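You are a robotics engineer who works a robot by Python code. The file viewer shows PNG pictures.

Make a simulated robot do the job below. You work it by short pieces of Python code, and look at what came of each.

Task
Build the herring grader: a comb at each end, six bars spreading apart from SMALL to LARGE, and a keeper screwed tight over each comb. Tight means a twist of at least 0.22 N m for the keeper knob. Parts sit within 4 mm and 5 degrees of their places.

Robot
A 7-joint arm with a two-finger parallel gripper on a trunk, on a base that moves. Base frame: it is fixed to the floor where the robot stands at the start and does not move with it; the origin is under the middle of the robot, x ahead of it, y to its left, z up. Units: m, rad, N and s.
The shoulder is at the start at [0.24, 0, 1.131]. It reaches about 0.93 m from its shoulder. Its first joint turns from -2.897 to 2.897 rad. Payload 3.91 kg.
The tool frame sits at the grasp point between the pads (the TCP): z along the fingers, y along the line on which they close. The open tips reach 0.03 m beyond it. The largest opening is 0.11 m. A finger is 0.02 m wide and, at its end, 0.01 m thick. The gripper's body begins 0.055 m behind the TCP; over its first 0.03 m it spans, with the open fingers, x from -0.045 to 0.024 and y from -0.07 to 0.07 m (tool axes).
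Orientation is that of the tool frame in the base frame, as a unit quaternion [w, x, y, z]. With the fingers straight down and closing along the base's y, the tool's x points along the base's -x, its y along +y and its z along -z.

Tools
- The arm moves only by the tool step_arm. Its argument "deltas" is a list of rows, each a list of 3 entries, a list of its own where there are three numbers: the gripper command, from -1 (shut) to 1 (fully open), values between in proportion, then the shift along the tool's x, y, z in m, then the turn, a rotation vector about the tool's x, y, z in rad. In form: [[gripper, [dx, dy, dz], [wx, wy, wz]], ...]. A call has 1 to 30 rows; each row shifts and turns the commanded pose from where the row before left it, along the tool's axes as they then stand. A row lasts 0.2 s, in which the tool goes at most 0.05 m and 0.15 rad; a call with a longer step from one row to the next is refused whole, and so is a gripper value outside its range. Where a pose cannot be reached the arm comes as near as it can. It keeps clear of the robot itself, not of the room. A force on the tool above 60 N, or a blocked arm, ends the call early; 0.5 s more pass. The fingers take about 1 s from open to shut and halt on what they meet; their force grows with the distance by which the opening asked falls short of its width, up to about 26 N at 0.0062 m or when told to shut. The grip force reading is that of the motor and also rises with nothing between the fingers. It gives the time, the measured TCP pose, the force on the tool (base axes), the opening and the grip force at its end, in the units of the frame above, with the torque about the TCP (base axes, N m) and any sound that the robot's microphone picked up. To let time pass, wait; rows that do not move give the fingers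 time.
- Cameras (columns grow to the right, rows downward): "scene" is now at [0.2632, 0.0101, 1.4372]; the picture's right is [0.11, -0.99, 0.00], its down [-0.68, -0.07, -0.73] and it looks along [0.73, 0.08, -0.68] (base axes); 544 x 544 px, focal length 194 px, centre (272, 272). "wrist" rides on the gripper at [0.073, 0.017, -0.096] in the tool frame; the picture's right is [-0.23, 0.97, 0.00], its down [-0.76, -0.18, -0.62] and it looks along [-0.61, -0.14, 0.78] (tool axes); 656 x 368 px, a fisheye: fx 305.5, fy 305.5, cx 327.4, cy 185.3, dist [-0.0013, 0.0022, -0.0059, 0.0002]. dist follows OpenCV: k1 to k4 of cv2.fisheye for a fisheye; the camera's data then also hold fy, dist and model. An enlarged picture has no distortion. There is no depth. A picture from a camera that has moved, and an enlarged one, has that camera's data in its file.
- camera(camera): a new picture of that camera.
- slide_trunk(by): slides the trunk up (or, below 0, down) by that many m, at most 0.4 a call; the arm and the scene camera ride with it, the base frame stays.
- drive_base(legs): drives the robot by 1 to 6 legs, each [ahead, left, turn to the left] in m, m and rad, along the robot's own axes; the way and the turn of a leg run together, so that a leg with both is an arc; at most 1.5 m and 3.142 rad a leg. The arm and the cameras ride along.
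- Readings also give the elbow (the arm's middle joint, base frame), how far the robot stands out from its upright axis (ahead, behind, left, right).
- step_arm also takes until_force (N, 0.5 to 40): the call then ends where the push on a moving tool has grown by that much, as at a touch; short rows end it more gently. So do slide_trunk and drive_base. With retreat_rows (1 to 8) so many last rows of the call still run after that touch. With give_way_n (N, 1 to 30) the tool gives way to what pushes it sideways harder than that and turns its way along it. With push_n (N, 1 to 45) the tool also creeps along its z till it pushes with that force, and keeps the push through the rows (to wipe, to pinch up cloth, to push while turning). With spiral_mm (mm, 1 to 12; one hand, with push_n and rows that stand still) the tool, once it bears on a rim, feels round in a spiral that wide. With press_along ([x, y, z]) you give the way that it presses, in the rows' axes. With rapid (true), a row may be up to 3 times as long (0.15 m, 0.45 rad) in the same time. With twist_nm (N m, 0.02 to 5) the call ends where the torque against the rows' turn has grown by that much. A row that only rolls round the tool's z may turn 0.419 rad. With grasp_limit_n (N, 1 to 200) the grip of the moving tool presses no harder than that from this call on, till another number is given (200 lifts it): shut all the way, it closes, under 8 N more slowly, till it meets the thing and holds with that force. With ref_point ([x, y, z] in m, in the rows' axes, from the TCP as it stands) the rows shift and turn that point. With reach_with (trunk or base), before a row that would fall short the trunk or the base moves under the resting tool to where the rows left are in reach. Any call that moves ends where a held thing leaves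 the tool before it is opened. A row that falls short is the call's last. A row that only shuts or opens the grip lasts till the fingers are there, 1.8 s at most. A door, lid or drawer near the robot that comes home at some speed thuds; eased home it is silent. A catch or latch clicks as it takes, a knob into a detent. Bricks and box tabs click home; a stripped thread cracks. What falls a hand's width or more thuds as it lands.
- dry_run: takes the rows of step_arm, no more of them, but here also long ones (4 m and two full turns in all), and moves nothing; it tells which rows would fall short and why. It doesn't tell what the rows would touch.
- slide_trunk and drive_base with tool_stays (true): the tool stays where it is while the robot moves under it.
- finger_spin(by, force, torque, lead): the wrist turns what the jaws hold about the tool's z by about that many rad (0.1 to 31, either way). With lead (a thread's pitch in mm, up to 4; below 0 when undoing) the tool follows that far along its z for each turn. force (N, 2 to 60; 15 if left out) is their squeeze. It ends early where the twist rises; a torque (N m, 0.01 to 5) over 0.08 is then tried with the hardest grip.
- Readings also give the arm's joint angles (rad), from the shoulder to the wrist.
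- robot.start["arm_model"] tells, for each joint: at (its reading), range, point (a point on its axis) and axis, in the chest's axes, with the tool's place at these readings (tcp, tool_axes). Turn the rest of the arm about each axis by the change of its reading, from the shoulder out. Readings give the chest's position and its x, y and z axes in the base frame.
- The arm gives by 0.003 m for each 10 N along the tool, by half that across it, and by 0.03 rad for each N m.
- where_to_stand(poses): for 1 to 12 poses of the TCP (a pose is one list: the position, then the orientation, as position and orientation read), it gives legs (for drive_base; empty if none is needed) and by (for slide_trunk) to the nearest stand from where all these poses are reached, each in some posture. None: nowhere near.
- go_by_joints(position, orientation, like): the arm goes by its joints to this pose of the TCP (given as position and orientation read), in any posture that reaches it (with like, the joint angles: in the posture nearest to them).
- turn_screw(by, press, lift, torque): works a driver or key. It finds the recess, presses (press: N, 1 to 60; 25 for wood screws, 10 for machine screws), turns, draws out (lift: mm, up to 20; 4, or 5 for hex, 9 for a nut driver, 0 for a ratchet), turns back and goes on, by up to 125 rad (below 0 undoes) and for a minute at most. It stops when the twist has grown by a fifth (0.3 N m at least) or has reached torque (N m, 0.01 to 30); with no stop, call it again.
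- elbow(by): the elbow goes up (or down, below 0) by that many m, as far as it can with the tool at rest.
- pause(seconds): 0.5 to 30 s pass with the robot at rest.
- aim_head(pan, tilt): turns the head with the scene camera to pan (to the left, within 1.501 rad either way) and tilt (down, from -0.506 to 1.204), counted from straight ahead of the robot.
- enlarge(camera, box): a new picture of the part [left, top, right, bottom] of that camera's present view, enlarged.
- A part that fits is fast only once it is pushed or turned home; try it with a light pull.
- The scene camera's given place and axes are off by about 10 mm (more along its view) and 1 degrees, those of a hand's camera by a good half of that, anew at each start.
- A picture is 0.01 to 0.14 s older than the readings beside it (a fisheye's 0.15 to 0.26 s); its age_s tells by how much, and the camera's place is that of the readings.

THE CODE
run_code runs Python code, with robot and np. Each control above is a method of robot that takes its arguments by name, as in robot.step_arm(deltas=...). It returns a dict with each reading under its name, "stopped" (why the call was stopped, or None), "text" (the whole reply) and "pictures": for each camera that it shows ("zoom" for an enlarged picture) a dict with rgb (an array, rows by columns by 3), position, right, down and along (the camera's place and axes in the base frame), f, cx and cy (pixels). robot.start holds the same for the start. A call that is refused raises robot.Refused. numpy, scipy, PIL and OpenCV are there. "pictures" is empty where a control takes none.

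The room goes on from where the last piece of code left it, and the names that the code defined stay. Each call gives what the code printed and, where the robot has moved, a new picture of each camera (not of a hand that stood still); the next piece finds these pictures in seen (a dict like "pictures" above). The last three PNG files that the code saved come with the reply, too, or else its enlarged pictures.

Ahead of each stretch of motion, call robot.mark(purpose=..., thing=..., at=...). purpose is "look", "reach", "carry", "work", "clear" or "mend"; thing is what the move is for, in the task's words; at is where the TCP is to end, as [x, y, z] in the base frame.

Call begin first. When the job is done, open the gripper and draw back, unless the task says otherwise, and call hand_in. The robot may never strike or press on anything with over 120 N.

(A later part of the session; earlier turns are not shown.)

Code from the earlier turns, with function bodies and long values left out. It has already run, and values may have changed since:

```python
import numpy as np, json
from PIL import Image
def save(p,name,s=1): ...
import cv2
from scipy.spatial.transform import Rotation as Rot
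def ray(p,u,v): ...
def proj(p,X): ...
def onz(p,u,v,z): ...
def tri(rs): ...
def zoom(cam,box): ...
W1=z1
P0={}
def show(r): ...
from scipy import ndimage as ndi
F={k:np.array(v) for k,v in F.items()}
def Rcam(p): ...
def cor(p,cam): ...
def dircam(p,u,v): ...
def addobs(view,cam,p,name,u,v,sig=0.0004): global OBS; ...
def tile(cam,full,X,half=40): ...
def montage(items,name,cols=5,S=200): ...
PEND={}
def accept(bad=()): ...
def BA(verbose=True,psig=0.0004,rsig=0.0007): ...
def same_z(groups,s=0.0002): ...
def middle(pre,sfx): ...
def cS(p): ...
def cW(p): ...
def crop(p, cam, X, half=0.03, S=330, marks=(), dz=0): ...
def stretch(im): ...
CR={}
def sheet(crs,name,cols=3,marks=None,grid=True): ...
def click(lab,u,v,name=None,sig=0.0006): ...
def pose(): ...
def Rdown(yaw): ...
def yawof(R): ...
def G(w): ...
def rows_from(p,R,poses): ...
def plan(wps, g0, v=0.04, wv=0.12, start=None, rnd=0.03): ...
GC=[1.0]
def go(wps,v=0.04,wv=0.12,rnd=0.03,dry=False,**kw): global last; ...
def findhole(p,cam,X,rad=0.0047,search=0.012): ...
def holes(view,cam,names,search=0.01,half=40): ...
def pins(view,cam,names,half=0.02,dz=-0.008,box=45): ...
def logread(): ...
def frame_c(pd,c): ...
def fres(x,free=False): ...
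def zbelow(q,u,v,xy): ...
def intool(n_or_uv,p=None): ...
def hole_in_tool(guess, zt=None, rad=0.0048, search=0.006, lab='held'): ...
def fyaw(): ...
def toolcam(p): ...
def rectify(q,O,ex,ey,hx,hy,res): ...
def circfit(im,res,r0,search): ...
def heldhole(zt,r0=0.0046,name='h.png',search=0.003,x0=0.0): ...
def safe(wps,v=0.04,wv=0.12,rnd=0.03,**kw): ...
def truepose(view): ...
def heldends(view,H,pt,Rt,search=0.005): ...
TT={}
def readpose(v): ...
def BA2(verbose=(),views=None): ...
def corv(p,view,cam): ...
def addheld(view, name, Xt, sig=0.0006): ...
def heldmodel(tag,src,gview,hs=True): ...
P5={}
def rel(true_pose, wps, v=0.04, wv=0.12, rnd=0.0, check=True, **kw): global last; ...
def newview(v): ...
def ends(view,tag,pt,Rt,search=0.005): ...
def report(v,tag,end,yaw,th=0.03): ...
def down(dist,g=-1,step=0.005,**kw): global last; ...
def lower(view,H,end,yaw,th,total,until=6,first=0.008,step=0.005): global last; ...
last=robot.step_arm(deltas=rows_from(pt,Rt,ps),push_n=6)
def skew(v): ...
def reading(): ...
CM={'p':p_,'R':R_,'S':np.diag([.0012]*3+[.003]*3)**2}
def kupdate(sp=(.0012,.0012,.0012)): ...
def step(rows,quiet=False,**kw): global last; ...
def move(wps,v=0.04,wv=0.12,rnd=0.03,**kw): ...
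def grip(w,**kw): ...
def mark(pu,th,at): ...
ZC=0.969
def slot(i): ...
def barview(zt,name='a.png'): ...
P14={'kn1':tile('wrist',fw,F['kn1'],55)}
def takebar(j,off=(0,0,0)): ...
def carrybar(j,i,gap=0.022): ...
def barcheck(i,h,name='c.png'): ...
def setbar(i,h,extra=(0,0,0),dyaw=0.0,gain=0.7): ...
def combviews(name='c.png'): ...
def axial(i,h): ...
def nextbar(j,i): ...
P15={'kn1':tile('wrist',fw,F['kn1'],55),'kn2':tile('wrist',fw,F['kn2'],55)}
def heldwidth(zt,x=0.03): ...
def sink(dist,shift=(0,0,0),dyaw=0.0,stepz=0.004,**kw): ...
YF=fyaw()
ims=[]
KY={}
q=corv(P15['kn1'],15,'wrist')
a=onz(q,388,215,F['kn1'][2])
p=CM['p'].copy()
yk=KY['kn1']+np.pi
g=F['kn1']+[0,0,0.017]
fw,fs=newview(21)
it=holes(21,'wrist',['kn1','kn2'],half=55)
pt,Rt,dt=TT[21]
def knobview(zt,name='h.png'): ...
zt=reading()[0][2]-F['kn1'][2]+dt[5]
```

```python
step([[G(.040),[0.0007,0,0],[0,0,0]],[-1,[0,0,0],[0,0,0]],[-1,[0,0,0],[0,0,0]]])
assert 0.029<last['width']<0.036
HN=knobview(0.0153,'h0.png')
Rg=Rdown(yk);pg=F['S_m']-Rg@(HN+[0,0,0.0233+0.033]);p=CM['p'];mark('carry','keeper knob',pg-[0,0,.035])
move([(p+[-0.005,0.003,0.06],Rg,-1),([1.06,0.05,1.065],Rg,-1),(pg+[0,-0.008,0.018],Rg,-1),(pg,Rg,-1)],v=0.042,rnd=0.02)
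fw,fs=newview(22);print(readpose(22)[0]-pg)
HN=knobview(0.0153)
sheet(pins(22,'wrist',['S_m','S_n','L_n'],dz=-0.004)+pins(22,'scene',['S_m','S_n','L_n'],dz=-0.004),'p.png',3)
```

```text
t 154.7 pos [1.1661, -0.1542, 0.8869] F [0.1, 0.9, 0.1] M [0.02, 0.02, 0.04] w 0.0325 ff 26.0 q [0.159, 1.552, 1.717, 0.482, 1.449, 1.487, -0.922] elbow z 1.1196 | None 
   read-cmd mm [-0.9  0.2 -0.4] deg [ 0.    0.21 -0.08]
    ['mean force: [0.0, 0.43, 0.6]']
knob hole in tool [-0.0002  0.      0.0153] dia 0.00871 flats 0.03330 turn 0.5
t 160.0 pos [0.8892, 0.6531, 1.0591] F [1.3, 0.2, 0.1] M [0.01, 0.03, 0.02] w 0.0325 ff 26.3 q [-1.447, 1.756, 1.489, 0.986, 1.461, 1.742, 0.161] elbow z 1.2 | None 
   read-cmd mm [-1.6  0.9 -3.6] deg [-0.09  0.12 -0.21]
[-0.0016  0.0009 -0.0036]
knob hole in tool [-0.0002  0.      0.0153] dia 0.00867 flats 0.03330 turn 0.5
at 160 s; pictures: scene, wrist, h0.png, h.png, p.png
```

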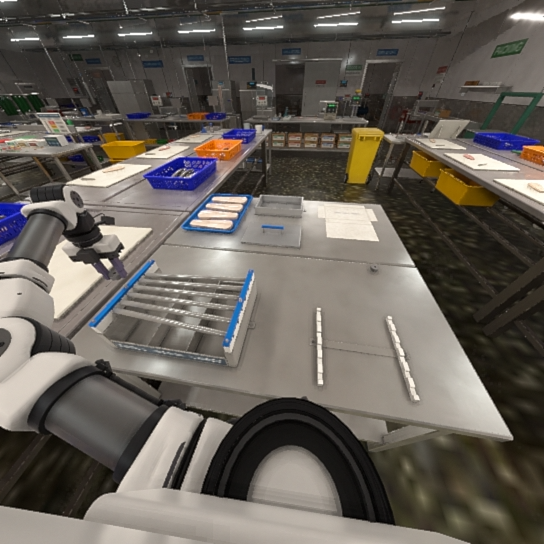

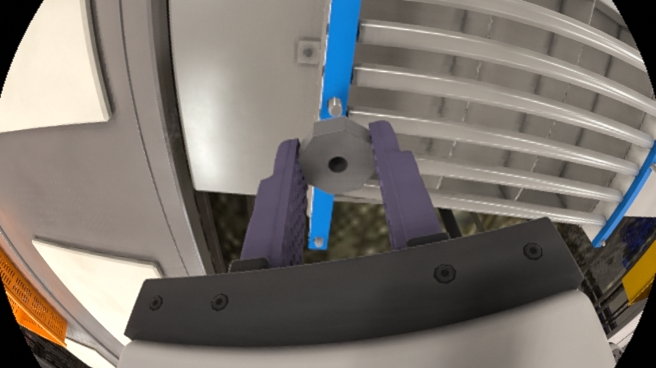

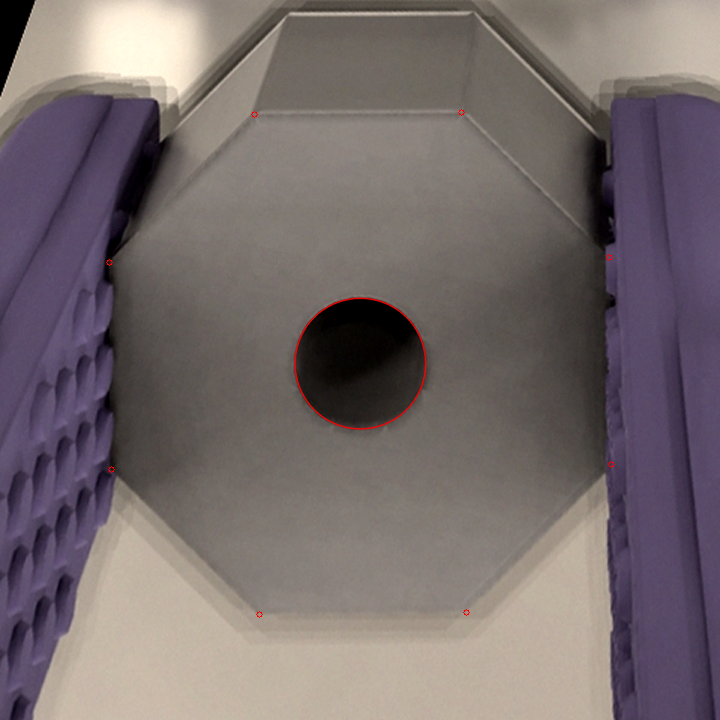

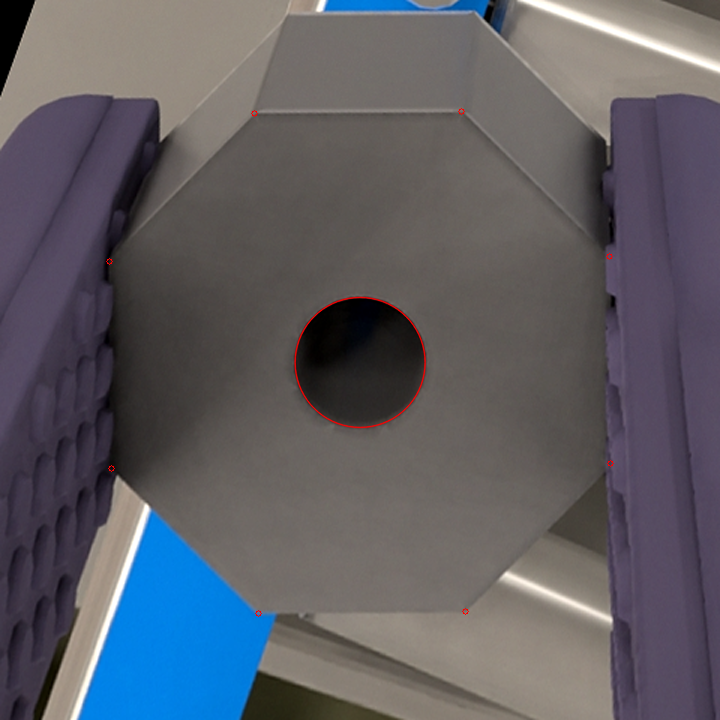

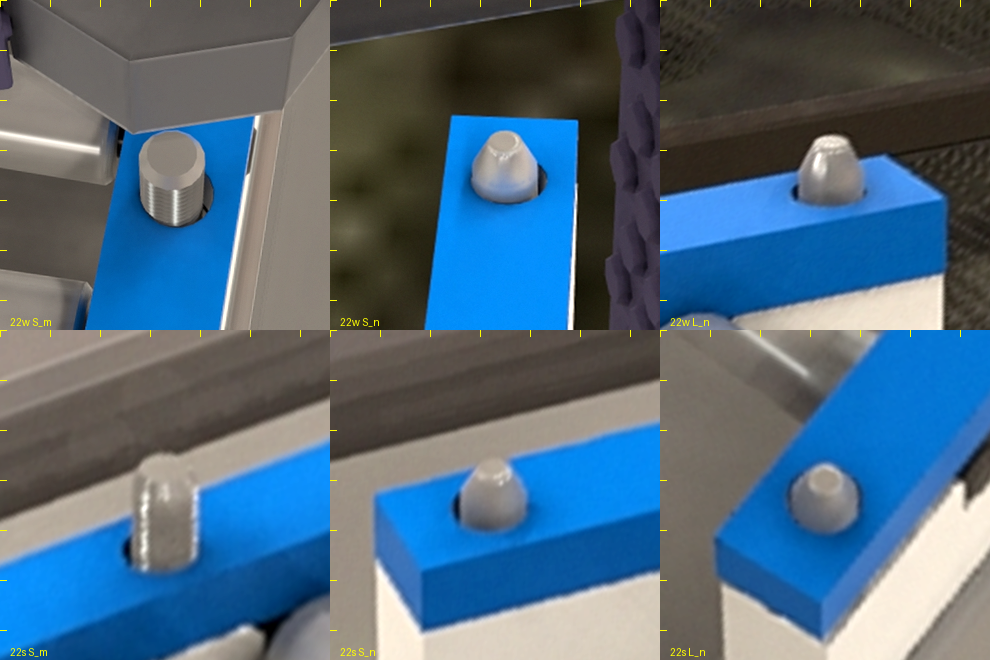

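```python
for lab,uv in {'22w S_m':(172,153),'22w S_n':(175,141),'22w L_n':(171,141),'22s S_m':(165,139),'22s S_n':(163,138),'22s L_n':(165,148)}.items(): click(lab,*uv)
BA2(['S_m']);pt,Rt,dt=TT[22];HN=knobview(0.0153)
e=pt+Rt@(HN+[0,0,.0233])-F['S_m'];ec=CM['p']+CM['R']@(HN+[0,0,.0233])-F['S_m'];er=readpose(22)[0]+readpose(22)[1]@(HN+[0,0,.0233])-F['S_m']
print('knob bottom - stud top: true',e*1000,'cmd',ec*1000,'read',er*1000,'tilt',np.degrees(Rot.from_matrix(Rt@Rg.T).as_rotvec()),np.degrees(Rot.from_matrix(CM['R']@Rg.T).as_rotvec()))
```

```text
cal [-0.0009 -0.0075  0.0074 -0.0036 -0.0016 -0.0044] [-0.0048 -0.0032  0.0082 -0.0053  0.0019 -0.0098] cam in tool [ 0.077   0.014  -0.0977]
rms mm 0.16 worst [(5, 's', 'Tc1b', 0.85), (0, 's', 'd1', 0.6), (0, 's', 'tab', 0.58), (5, 's', 'Tc1a', 0.53)]
S_m [0.8906 0.6522 0.9907] [0.6 0.5 1.1]
view 16 rot deg [ 0.05 -0.01  0.16] mm [0.7 1.  0.1]
view 17 rot deg [ 0.   -0.04  0.18] mm [-0.5  0.5  0. ]
view 19 rot deg [-0.01  0.01 -0.  ] mm [-0.8 -0.8  0.2]
view 20 rot deg [ 0.04 -0.01 -0.02] mm [ 0.  -0.2  1.3]
view 21 rot deg [0.02 0.01 0.04] mm [-0.1 -0.7 -0.9]
view 22 rot deg [-0.07  0.02  0.07] mm [-0.1 -0.7 -0.4]
knob hole in tool [-0.0002  0.      0.0153] dia 0.00868 flats 0.03330 turn 0.5
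knob bottom - stud top: true [-1.7388  0.0432 28.9727] cmd [-0.4298  0.1431 31.4828] read [-1.626   0.8163 29.3583] tilt [-0.1537  0.1423 -0.1453] [-0.0616 -0.0098  0.017 ]
at 160 s; pictures: h.png
```

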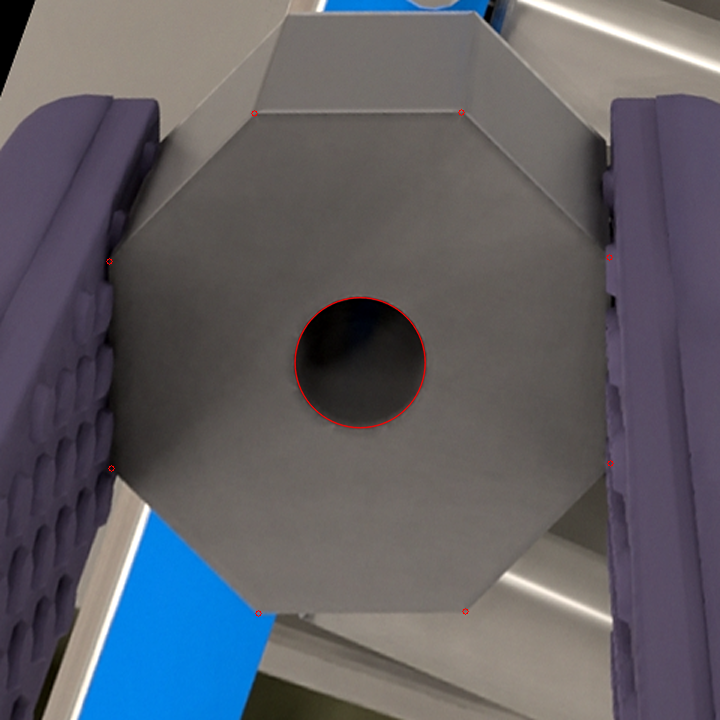

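```python
r=sink(0.040,shift=(0.0009,0.0,0),until_force=4)
fw,fs=newview(23);p,R=readpose(23);print('knob bottom - stud top by reading',(p+R@(HN+[0,0,.0233])-F['S_m'])*1000)
knobview(0.0153)
sheet(pins(23,'wrist',['S_n','L_n'],dz=-0.004)+pins(23,'scene',['S_n','L_n'],dz=-0.004)+pins(23,'scene',['S_m'],half=0.035,dz=0.005)+pins(23,'wrist',['S_m'],half=0.035,dz=0.0),'p.png',3)
```

```text
t 162.8 pos [0.8902, 0.6509, 1.0217] F [0.6, -0.8, -0.7] M [-0.03, 0.04, 0.04] w 0.0325 ff 25.7 q [-1.464, 1.707, 1.513, 1.031, 1.482, 1.693, 0.138] elbow z 1.1816 | stopped in row 10: the force on the tool changed by as much as was asked; the commanded pose now lies on the row's line, as far along as the tool got 
knob bottom - stud top by reading [ 0.2361 -1.4393 -8.0737]
knob hole in tool [-0.0002  0.      0.0153] dia 0.00869 flats 0.03330 turn 0.0
at 163 s; pictures: scene, wrist, h.png, p.png
```

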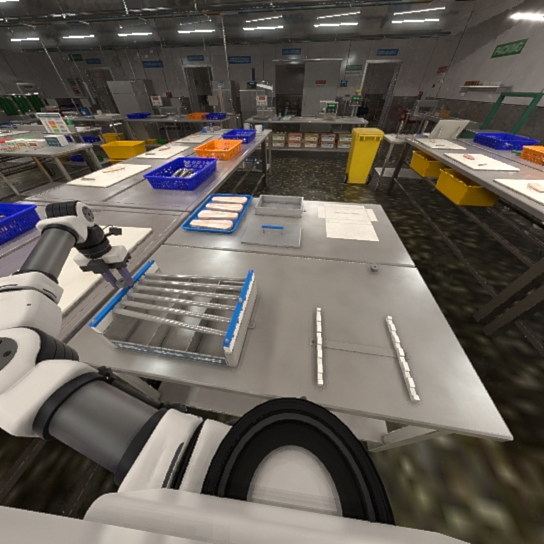

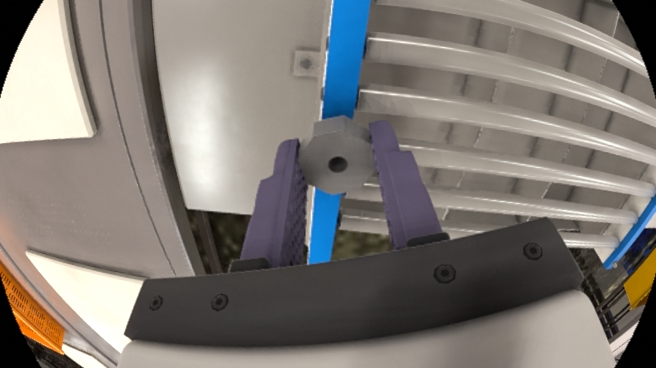

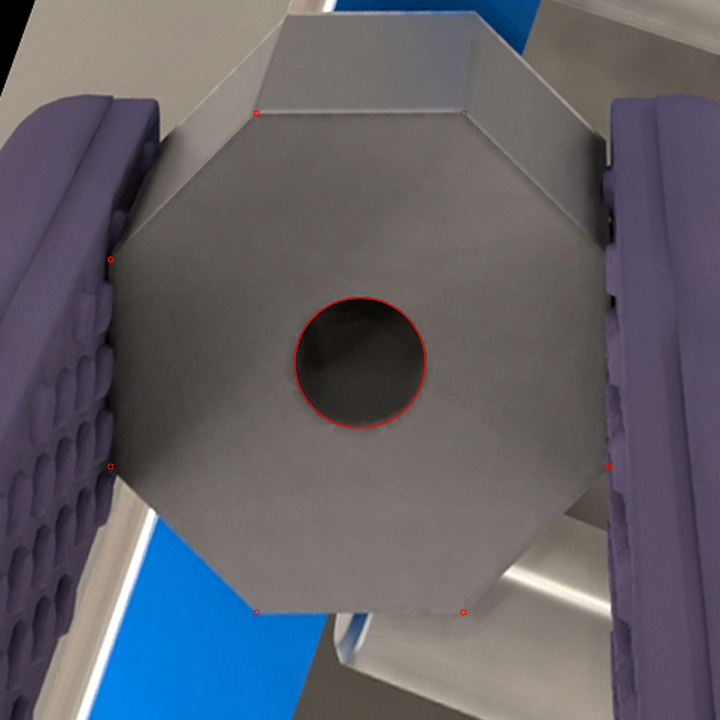

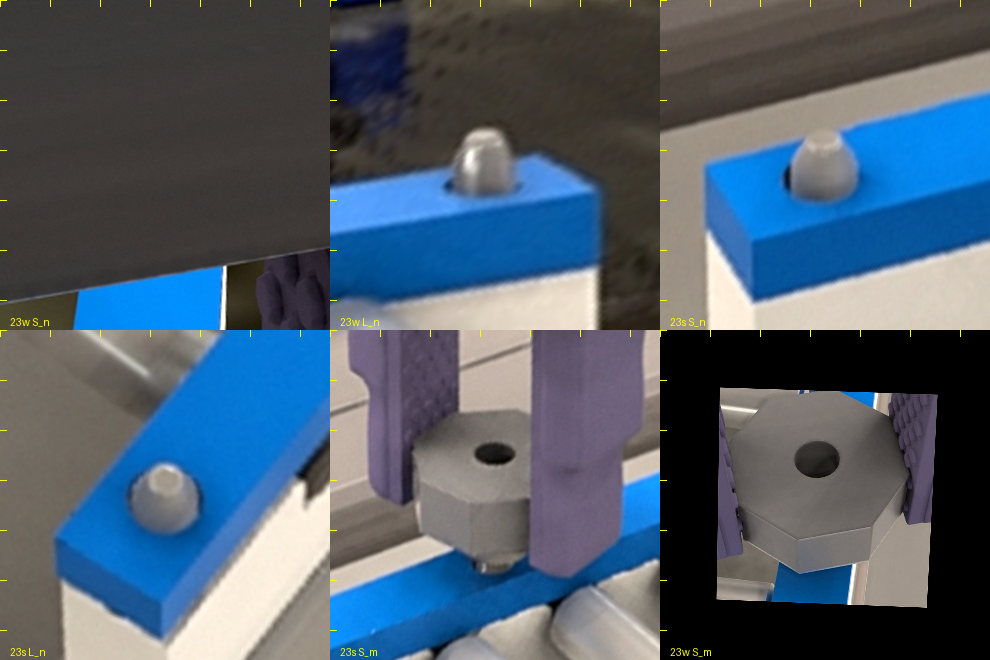

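```python
mark('work','keeper knob',[0.8906,0.6522,1.0177])
last=robot.finger_spin(by=31,lead=1.25,torque=0.32);print(last['text'])
sheet(pins(24,'scene',['S_m'],half=0.035,dz=0.005)+pins(24,'wrist',['S_m'],half=0.035,dz=0.0,box=70),'p.png',3)
```

```text
clock: 225.1
position: [0.8906, 0.6503, 1.0178]
orientation: [-0.001, -0.473, 0.881, 0.007]
ft_force: [-0.6, 0.8, -0.2]
mean force: [0.09, -0.04, 0.01]
ft_torque: [0.01, -0.01, -0.01]
width: 0.0508
finger_force: 0.0
joint angles: [-1.466, 1.723, 1.552, 1.044, 1.463, 1.669, 2.576]
elbow: [0.5774, 0.4741, 1.1862]
trunk travel left (down, up): [-0.645, 0.037]
robot x, y, heading: [0.2658, 0.1224, 0.001]
stands out: [0.685, 0.34, 0.579, 0.34]
chest position: [0.4067, 0.1218, 1.1308]
chest axes: [[1.0, 0.0021, 0.0], [-0.0021, 1.0, 0.0], [0.0, 0.0, 1.0]]
head pan, tilt: [0.108, 0.754]
fingers rolled: 18.151
strokes: 7
at 225 s; pictures: scene, wrist, p.png
```

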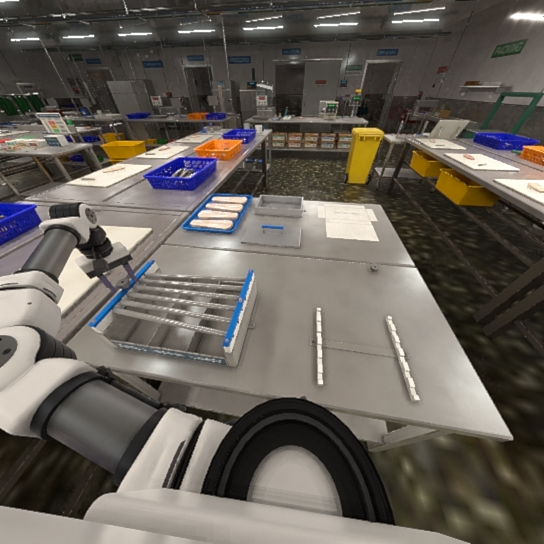

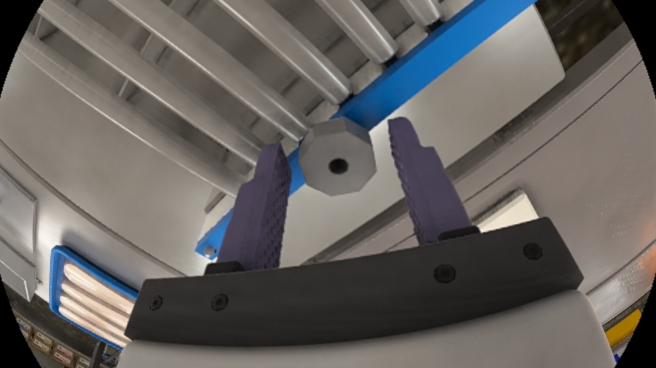

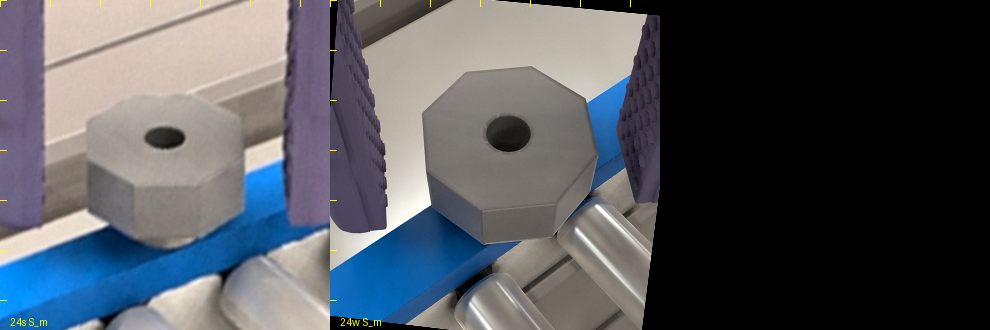

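```python
print({k:v for k,v in last.items() if k not in('text','pictures')})
def knobz(end,guess):
    fs=robot.camera(camera='scene')['pictures']['scene'];X=np.r_[F[end+'_m'][:2],guess];p=tile('scene',fs,X,40);h=findhole(p,'scene',X,0.0043,0.004)
    z,e=zbelow(cS(p),*h[0],X[:2]);print('knob top z %.4f (off %.1f mm); seated would be %.4f'%(z,e*1000,ZC+0.010+0.0233))
    c=crop(p,'scene',X,0.026,S=600,dz=-0.014);return c
c=knobz('S',1.003);Image.fromarray(stretch(c['rgb'])).save('a.png')
o=CR['23s S_m'];print('before',zbelow(o,494-330,453-330,F['S_m'][:2]))
knobview(0.0150)
```

```text
{'stopped': None, 'clock': 225.1, 'position': [0.8906, 0.6503, 1.0178], 'orientation': [-0.001, -0.473, 0.881, 0.007], 'ft_force': [-0.6, 0.8, -0.2], 'mean force': [0.09, -0.04, 0.01], 'ft_torque': [0.01, -0.01, -0.01], 'width': 0.0508, 'finger_force': 0.0, 'joint angles': [-1.466, 1.723, 1.552, 1.044, 1.463, 1.669, 2.576], 'elbow': [0.5774, 0.4741, 1.1862], 'trunk travel left (down, up)': [-0.645, 0.037], 'robot x, y, heading': [0.2658, 0.1224, 0.001], 'stands out': [0.685, 0.34, 0.579, 0.34], 'chest position': [0.4067, 0.1218, 1.1308], 'chest axes': [[1.0, 0.0021, 0.0], [-0.0021, 1.0, 0.0], [0.0, 0.0, 1.0]], 'head pan, tilt': [0.108, 0.754], 'fingers rolled': 18.151, 'strokes': 7}
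knob top z 1.0026 (off 0.0 mm); seated would be 1.0023
before (np.float64(1.0065300857698343), np.float64(0.0002104209693593998))
knob hole in tool [-0.0009  0.0001  0.015 ] dia 0.00877 flats 0.03350 turn 0.0
at 225 s; pictures: a.png, h.png
```

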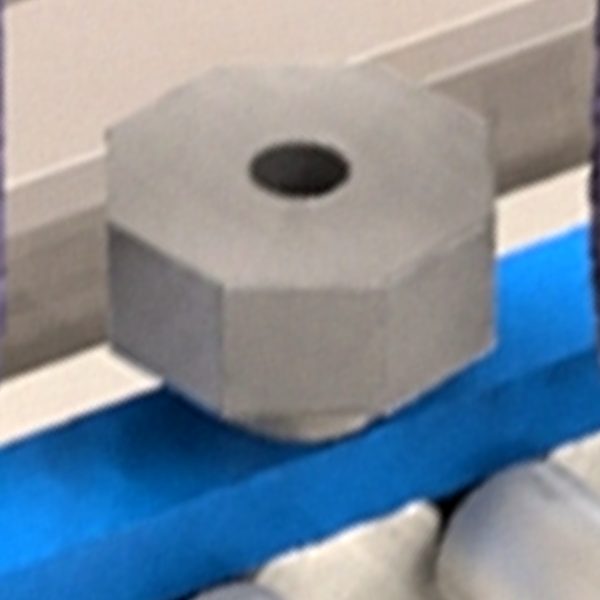

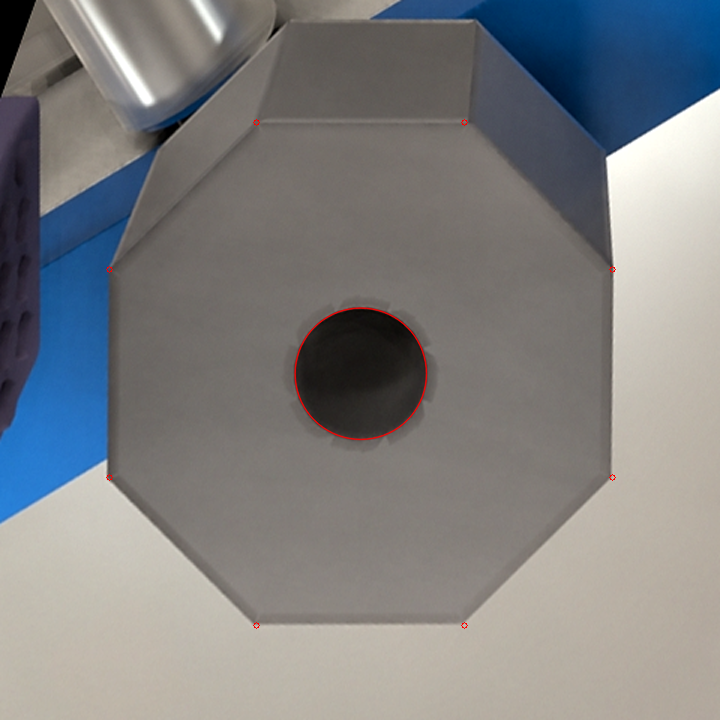

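```python
last=robot.finger_spin(by=9,lead=1.25,torque=0.32);print(last['text'])
c=knobz('S',1.002);Image.fromarray(stretch(c['rgb'])).save('a.png')
```

```text
clock: 273.2
position: [0.8914, 0.6522, 1.0148]
orientation: [-0.006, 0.997, -0.082, -0.003]
ft_force: [-0.2, 0.6, 0.3]
mean force: [0.17, -0.03, -0.13]
ft_torque: [0.04, 0.01, 0.03]
width: 0.0502
finger_force: 0.0
joint angles: [-1.468, 1.765, 1.632, 1.049, 1.384, 1.614, 0.586]
elbow: [0.5795, 0.4702, 1.198]
trunk travel left (down, up): [-0.645, 0.037]
robot x, y, heading: [0.2658, 0.1224, 0.001]
stands out: [0.722, 0.34, 0.587, 0.34]
chest position: [0.4067, 0.1218, 1.1308]
chest axes: [[1.0, 0.0021, 0.0], [-0.0021, 1.0, 0.0], [0.0, 0.0, 1.0]]
head pan, tilt: [0.108, 0.754]
fingers rolled: 7.243
strokes: 5
stopped: the twist at the wrist rose to the torque asked for
knob top z 1.0012 (off 0.3 mm); seated would be 1.0023
at 273 s; pictures: scene, wrist, a.png
```

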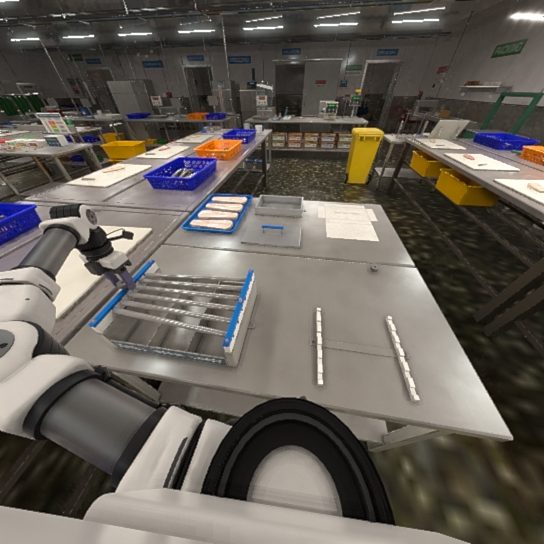

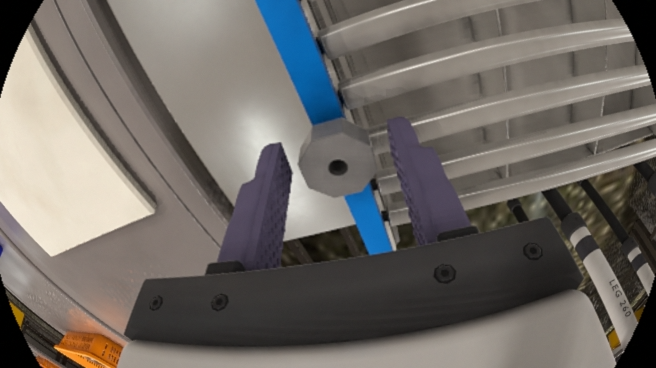

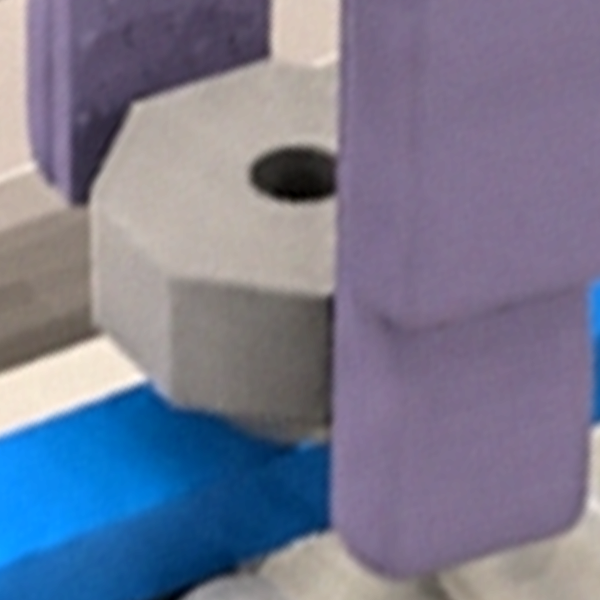

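```python
q=corv(W1,0,'wrist')
for uv in[(357,205),(180,275),(147,10)]: print(onz(q,uv[0]/1.5,uv[1]/1.5,0))
fw=robot.camera(camera='wrist')['pictures']['wrist'];save(fw,'a.png',2)
save(zoom('wrist',[490,160,640,340]),'b.png',1.3)
print(tri([ray(corv(P5['w1'],5,'wrist'),447,560),ray(cW(seen['wrist']),521,226)]))
save(zoom('scene',[380,380,544,544]),'c.png',1.3)
```

```text
[0.1212 0.1711 0.    ]
[ 0.119  -0.1653  0.    ]
[-0.1373 -0.1601  0.    ]
(array([0.7547, 0.5309, 0.9608]), [0.008844058394672734, 0.008844058394673067])
at 273 s; pictures: a.png, b.png, c.png
```

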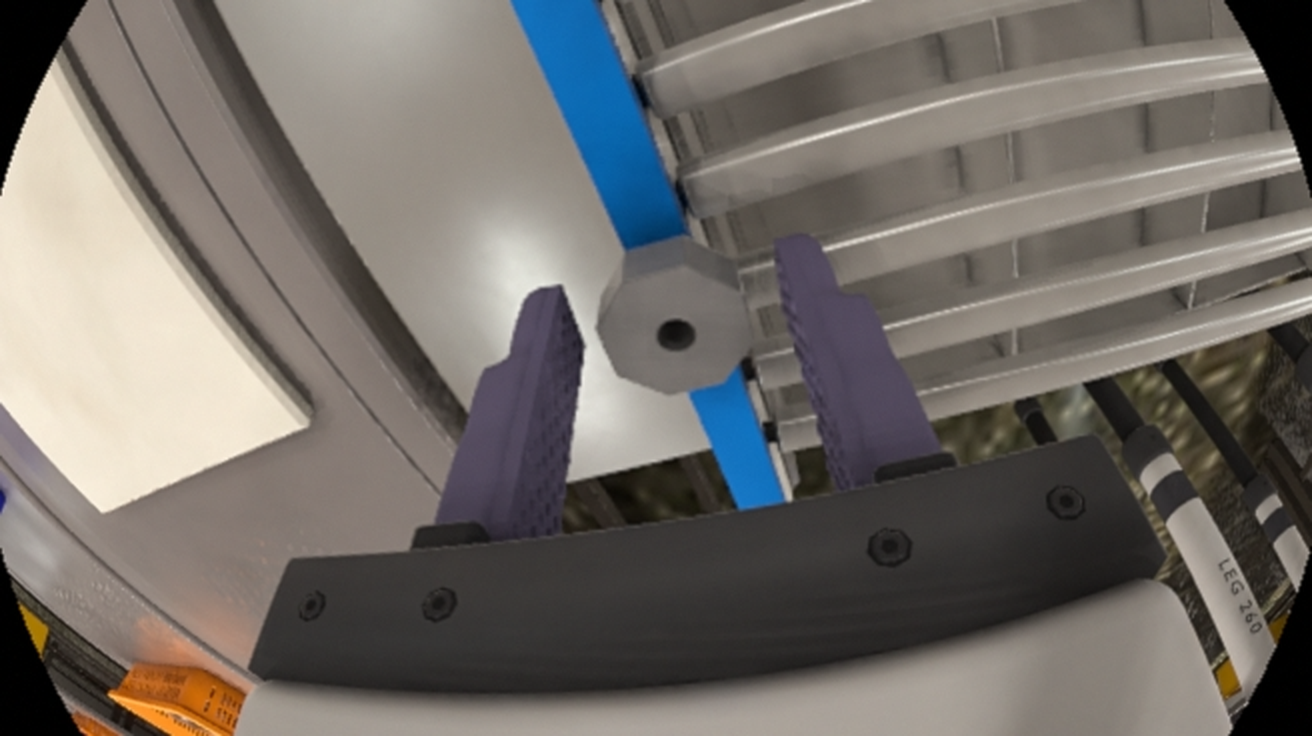

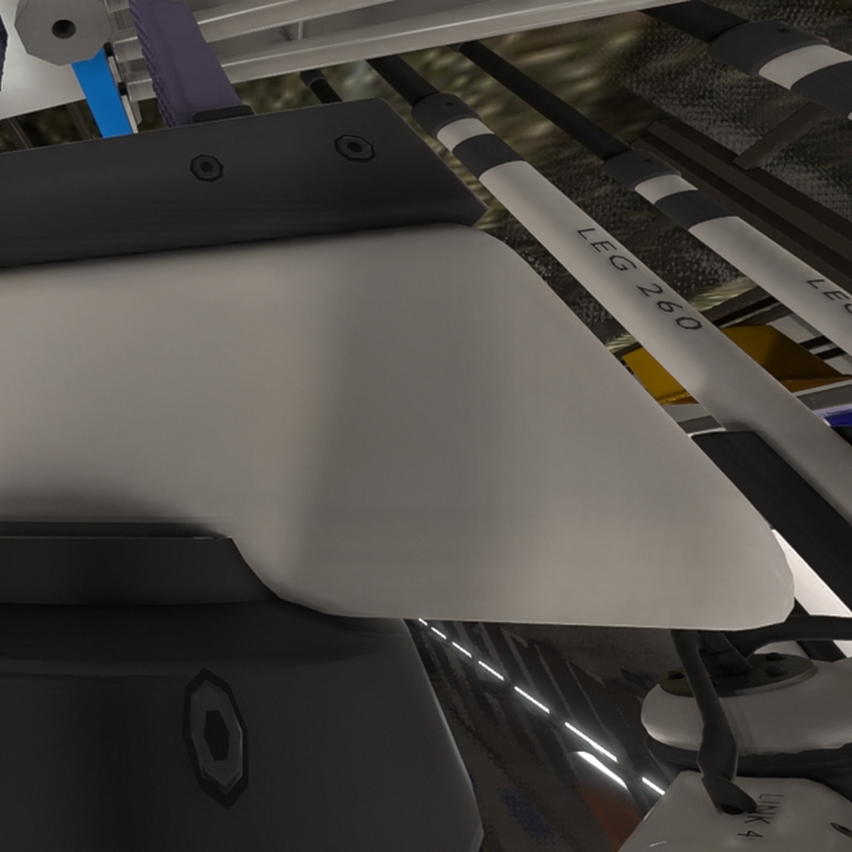

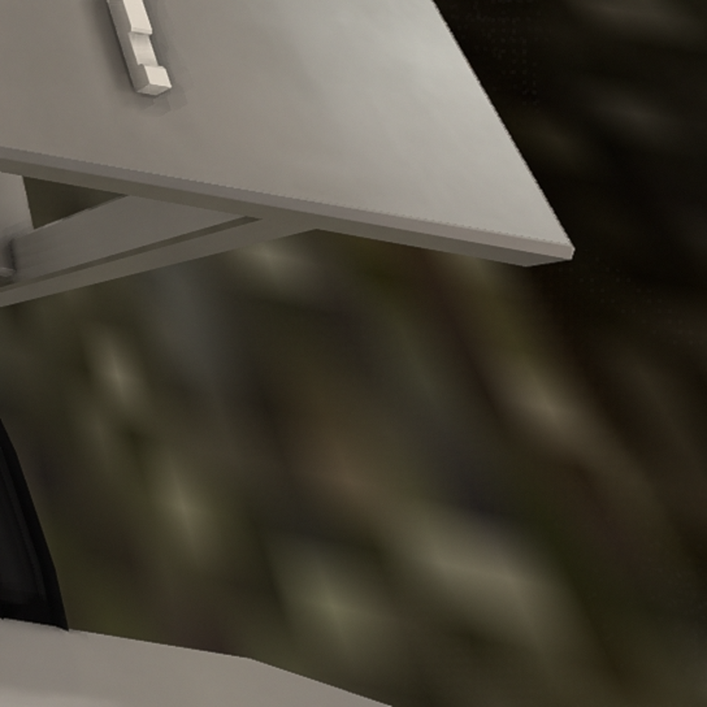

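```python
def reinit():
    p_,R_=reading();CM.update(p=p_,R=R_,S=np.diag([.0012]*3+[.003]*3)**2);GC[0]=G(last['width'])
reinit();p=CM['p'].copy();y0=yawof(CM['R']);mark('clear','keeper knob',p+[0,0,.05])
yk2=KY['kn2']+np.pi*3/4
move([(p+[0,0,0.035],Rdown(y0),G(.052)),(p+[0.01,-0.03,0.055],Rdown(y0+0.05),G(.052))],v=0.03,rnd=0.01)
g=F['kn2']+[0,0,0.017];mark('reach','keeper knob',g)
last=robot.drive_base(legs=[[0.02,-0.21,0]]);show(last);reinit()
move([([1.02,0.15,1.06],Rdown(yk2),G(.054)),(g+[0,0,0.075],Rdown(yk2),G(.054)),(g+[0,0,0.025],Rdown(yk2),G(.054))],rnd=0.025)
fw,fs=newview(25);it=holes(25,'wrist',['kn2'],half=55);montage(it,'m.png',6,200)
zt=reading()[0][2]-F['kn2'][2];print(zt);knobview(zt)
combviews('d.png')
```

```text
t 274.7 pos [0.8997, 0.6209, 1.0692] F [0.3, -0.8, 0.2] M [0.0, 0.01, 0.0] w 0.0521 ff 0.0 q [-1.466, 1.841, 1.585, 1.098, 1.326, 1.682, 0.471] elbow z 1.2266 | None 
   read-cmd mm [-1.8 -0.8  0. ] deg [ 0.04  0.34 -0.05]
{'stopped': None, 'clock': 277.1, 'position': [0.9182, 0.4127, 1.0678], 'orientation': [0.0, 0.998, -0.056, -0.001], 'ft_force': [-0.1, 0.3, -0.1], 'ft_torque': [-0.02, 0.0, 0.0], 'width': 0.0521, 'finger_force': 0.1, 'joint angles': [-1.466, 1.841, 1.585, 1.098, 1.326, 1.682, 0.473], 'elbow': [0.6006, 0.2538, 1.2235], 'robot x, y, heading': [0.2864, -0.0902, 0.003]}
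t 282.0 pos [1.1979, -0.2409, 0.914] F [0.0, 1.2, 0.2] M [0.04, -0.02, 0.01] w 0.0536 ff 0.0 q [-0.182, 1.651, 1.791, 0.838, 1.367, 1.463, -0.623] elbow z 1.1483 | None 
   read-cmd mm [ 1.  -0.9  0.8] deg [ 0.14 -0.04 -0.08]
0.04284849383145373
knob hole in tool [-0.0023 -0.      0.0428] dia 0.00875 flats 0.03270 turn 2.5
at 282 s; pictures: scene, wrist, m.png, h.png, d.png
```

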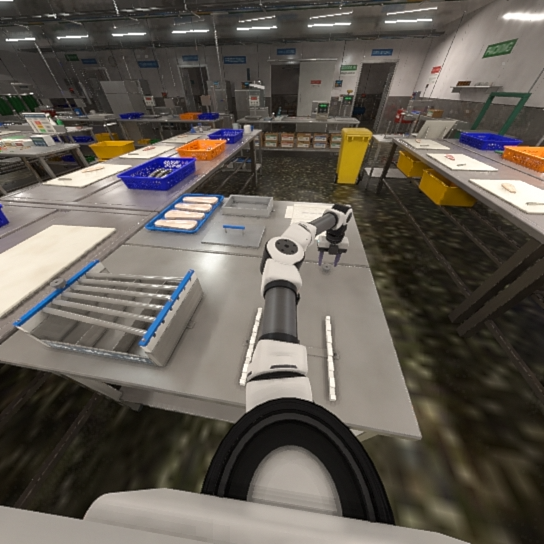

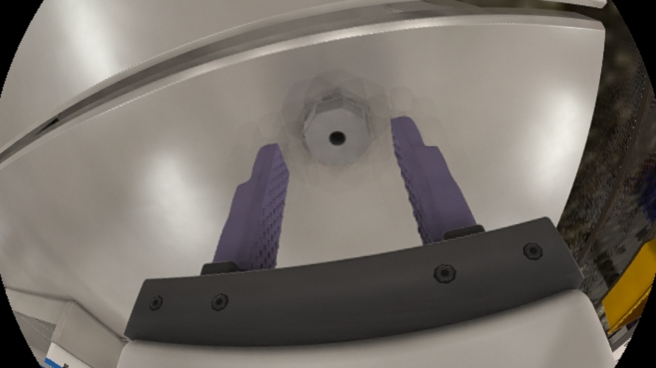

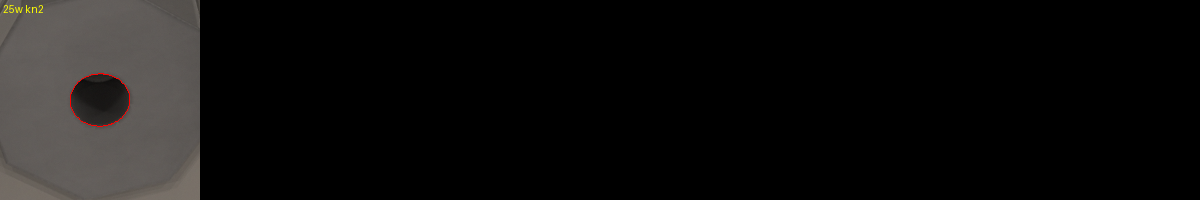

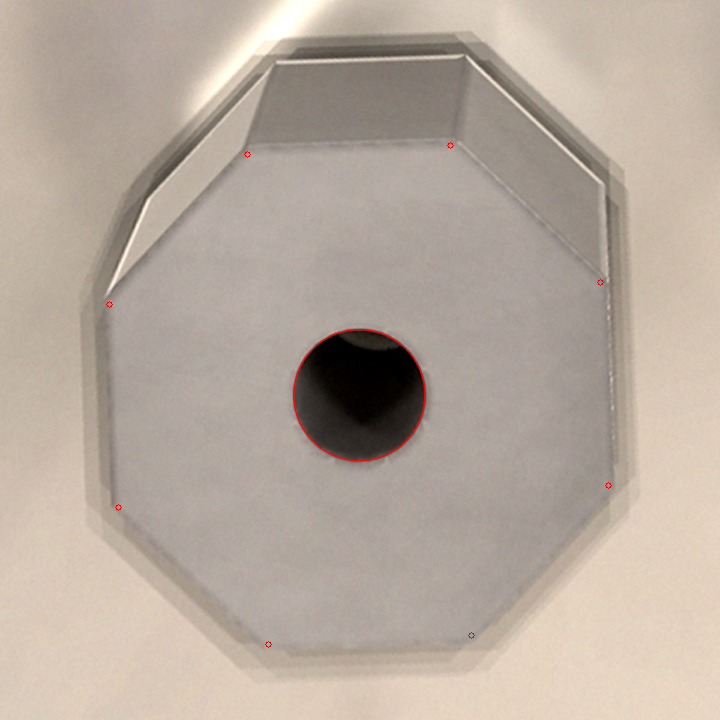

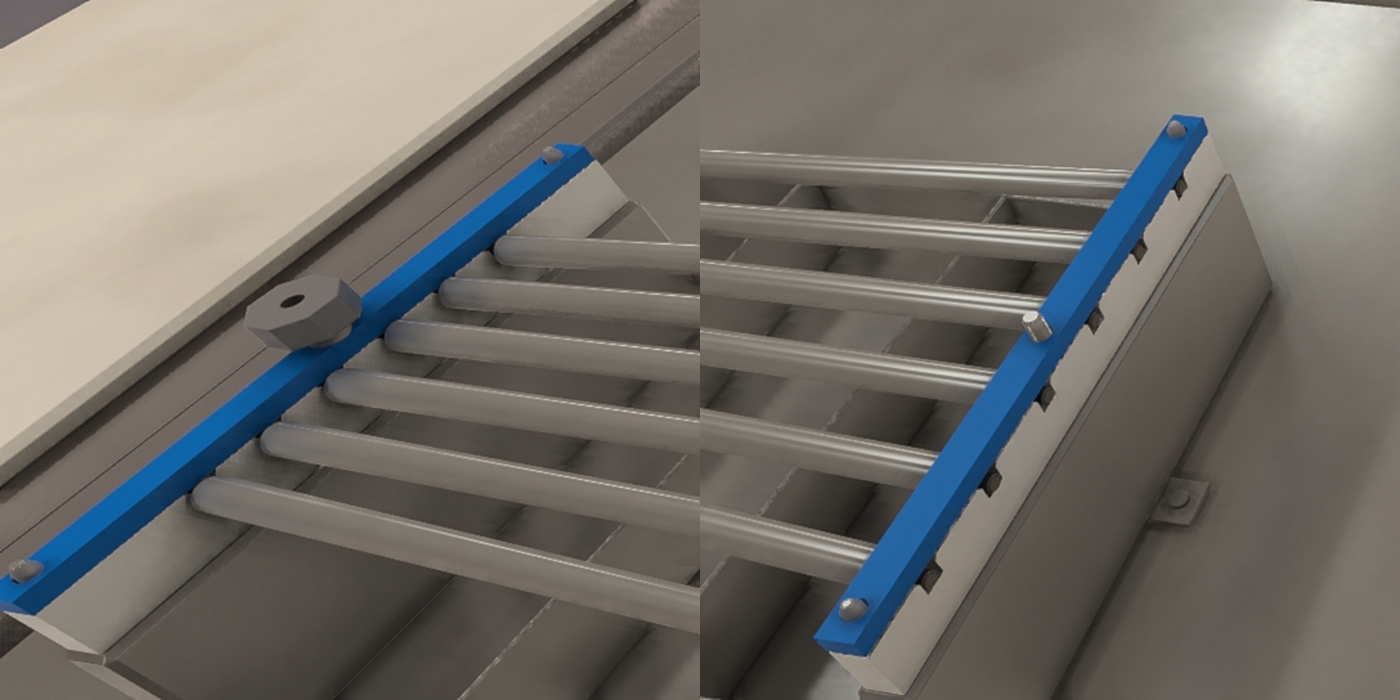

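```python
PEND.clear()
tgt=CM['p']+CM['R']@np.array([-0.0014,0,0.0265]);yk2=yawof(CM['R'])+np.radians(1.2)
move([(tgt,Rdown(yk2),G(.046))],v=0.008)
zt=reading()[0][2]-F['kn2'][2];print(zt);HN=knobview(zt)
```

```text
t 283.5 pos [1.1977, -0.2389, 0.8885] F [-0.9, 0.4, 0.2] M [-0.01, 0.0, 0.03] w 0.0467 ff 0.0 q [-0.18, 1.616, 1.806, 0.834, 1.382, 1.429, -0.641] elbow z 1.1392 | None 
   read-cmd mm [1.2 0.4 1.4] deg [ 0.18 -0.09 -0.32]
0.017423083989696275
knob hole in tool [-0.0024  0.0009  0.0174] dia 0.00881 flats 0.03430 turn 1.0
at 284 s; pictures: scene, wrist, h.png
```

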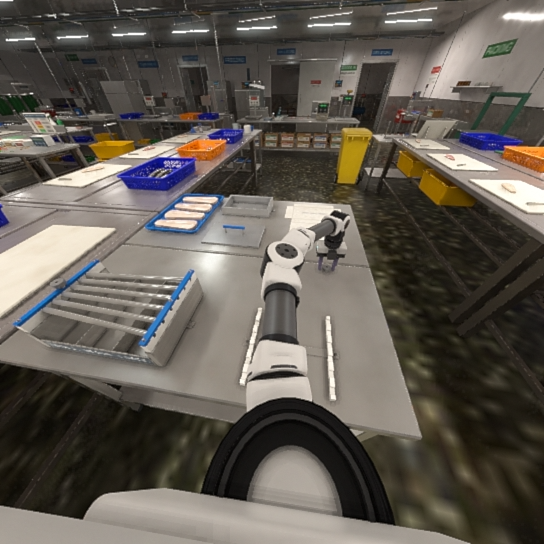

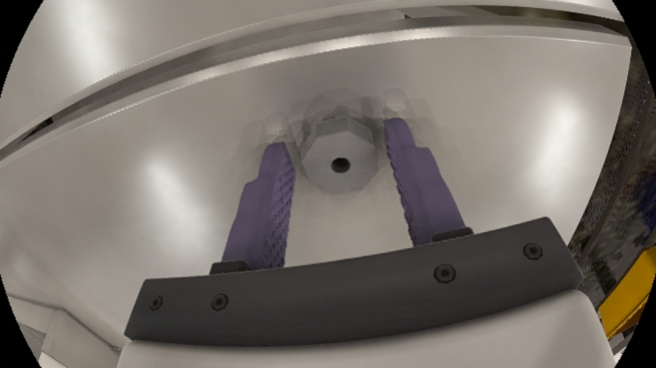

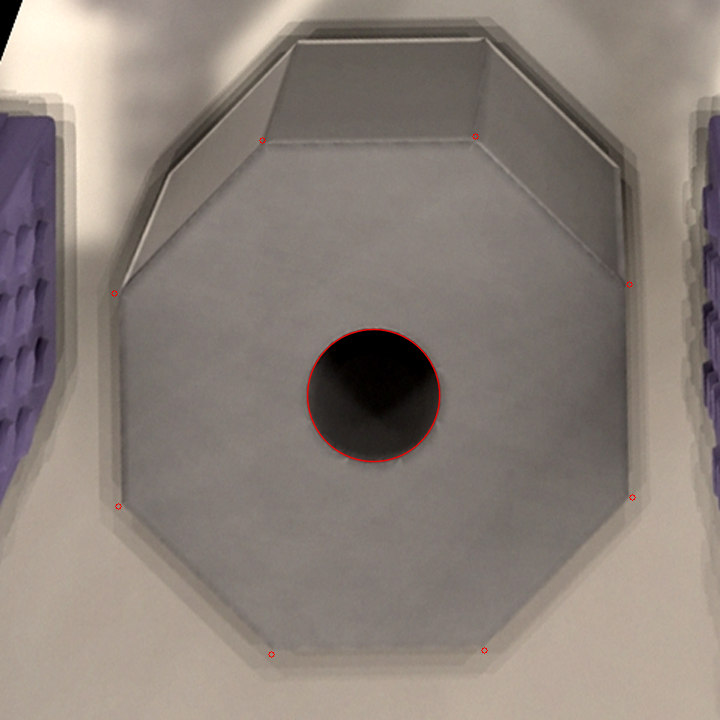

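```python
step([[G(.040),[-0.0009,0.0003,0],[0,0,0]],[-1,[0,0,0],[0,0,0]],[-1,[0,0,0],[0,0,0]]])
assert 0.029<last['width']<0.036
HN=knobview(0.0155,'h0.png')
Rg=Rdown(yk2);pg=F['L_m']-Rg@(HN+[0,0,0.0233+0.033]);p=CM['p'];mark('carry','keeper knob',pg-[0,0,.041])
move([(p+[-0.005,0.003,0.06],Rg,-1),([1.03,0.02,1.065],Rg,-1),(pg+[0.003,-0.008,0.015],Rg,-1),(pg,Rg,-1)],v=0.04,rnd=0.02)
fw,fs=newview(26);print(readpose(26)[0]-pg)
HN=knobview(0.0155)
sheet(pins(26,'wrist',['L_m','L_n','S_n'],dz=-0.004)+pins(26,'wrist',['tab'],dz=0)+pins(26,'scene',['L_m','L_n'],dz=-0.004),'p.png',3)
```

```text
t 284.8 pos [1.1959, -0.2389, 0.8878] F [0.1, -0.1, 0.1] M [-0.01, -0.03, 0.0] w 0.0326 ff 26.0 q [-0.183, 1.618, 1.806, 0.843, 1.382, 1.428, -0.654] elbow z 1.1391 | None 
   read-cmd mm [1.1 1.3 0.3] deg [0.14 0.05 0.2 ]
    ['mean force: [0.25, 0.3, 0.34]']
knob hole in tool [0.0001 0.0001 0.0155] dia 0.00865 flats 0.03310 turn 0.5
t 289.1 pos [0.8714, 0.2731, 1.0645] F [-0.2, -0.5, -0.1] M [0.0, -0.01, 0.02] w 0.0326 ff 25.4 q [-1.716, 1.869, 1.461, 1.744, 1.26, 1.623, -0.065] elbow z 1.2433 | None 
   read-cmd mm [ 0.1 -0.1  1.6] deg [0.15 0.06 0.19]
[ 0.0001 -0.0001  0.0016]
knob hole in tool [0.0001 0.0001 0.0155] dia 0.00862 flats 0.03310 turn 0.0
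at 289 s; pictures: scene, wrist, h0.png, h.png, p.png
```

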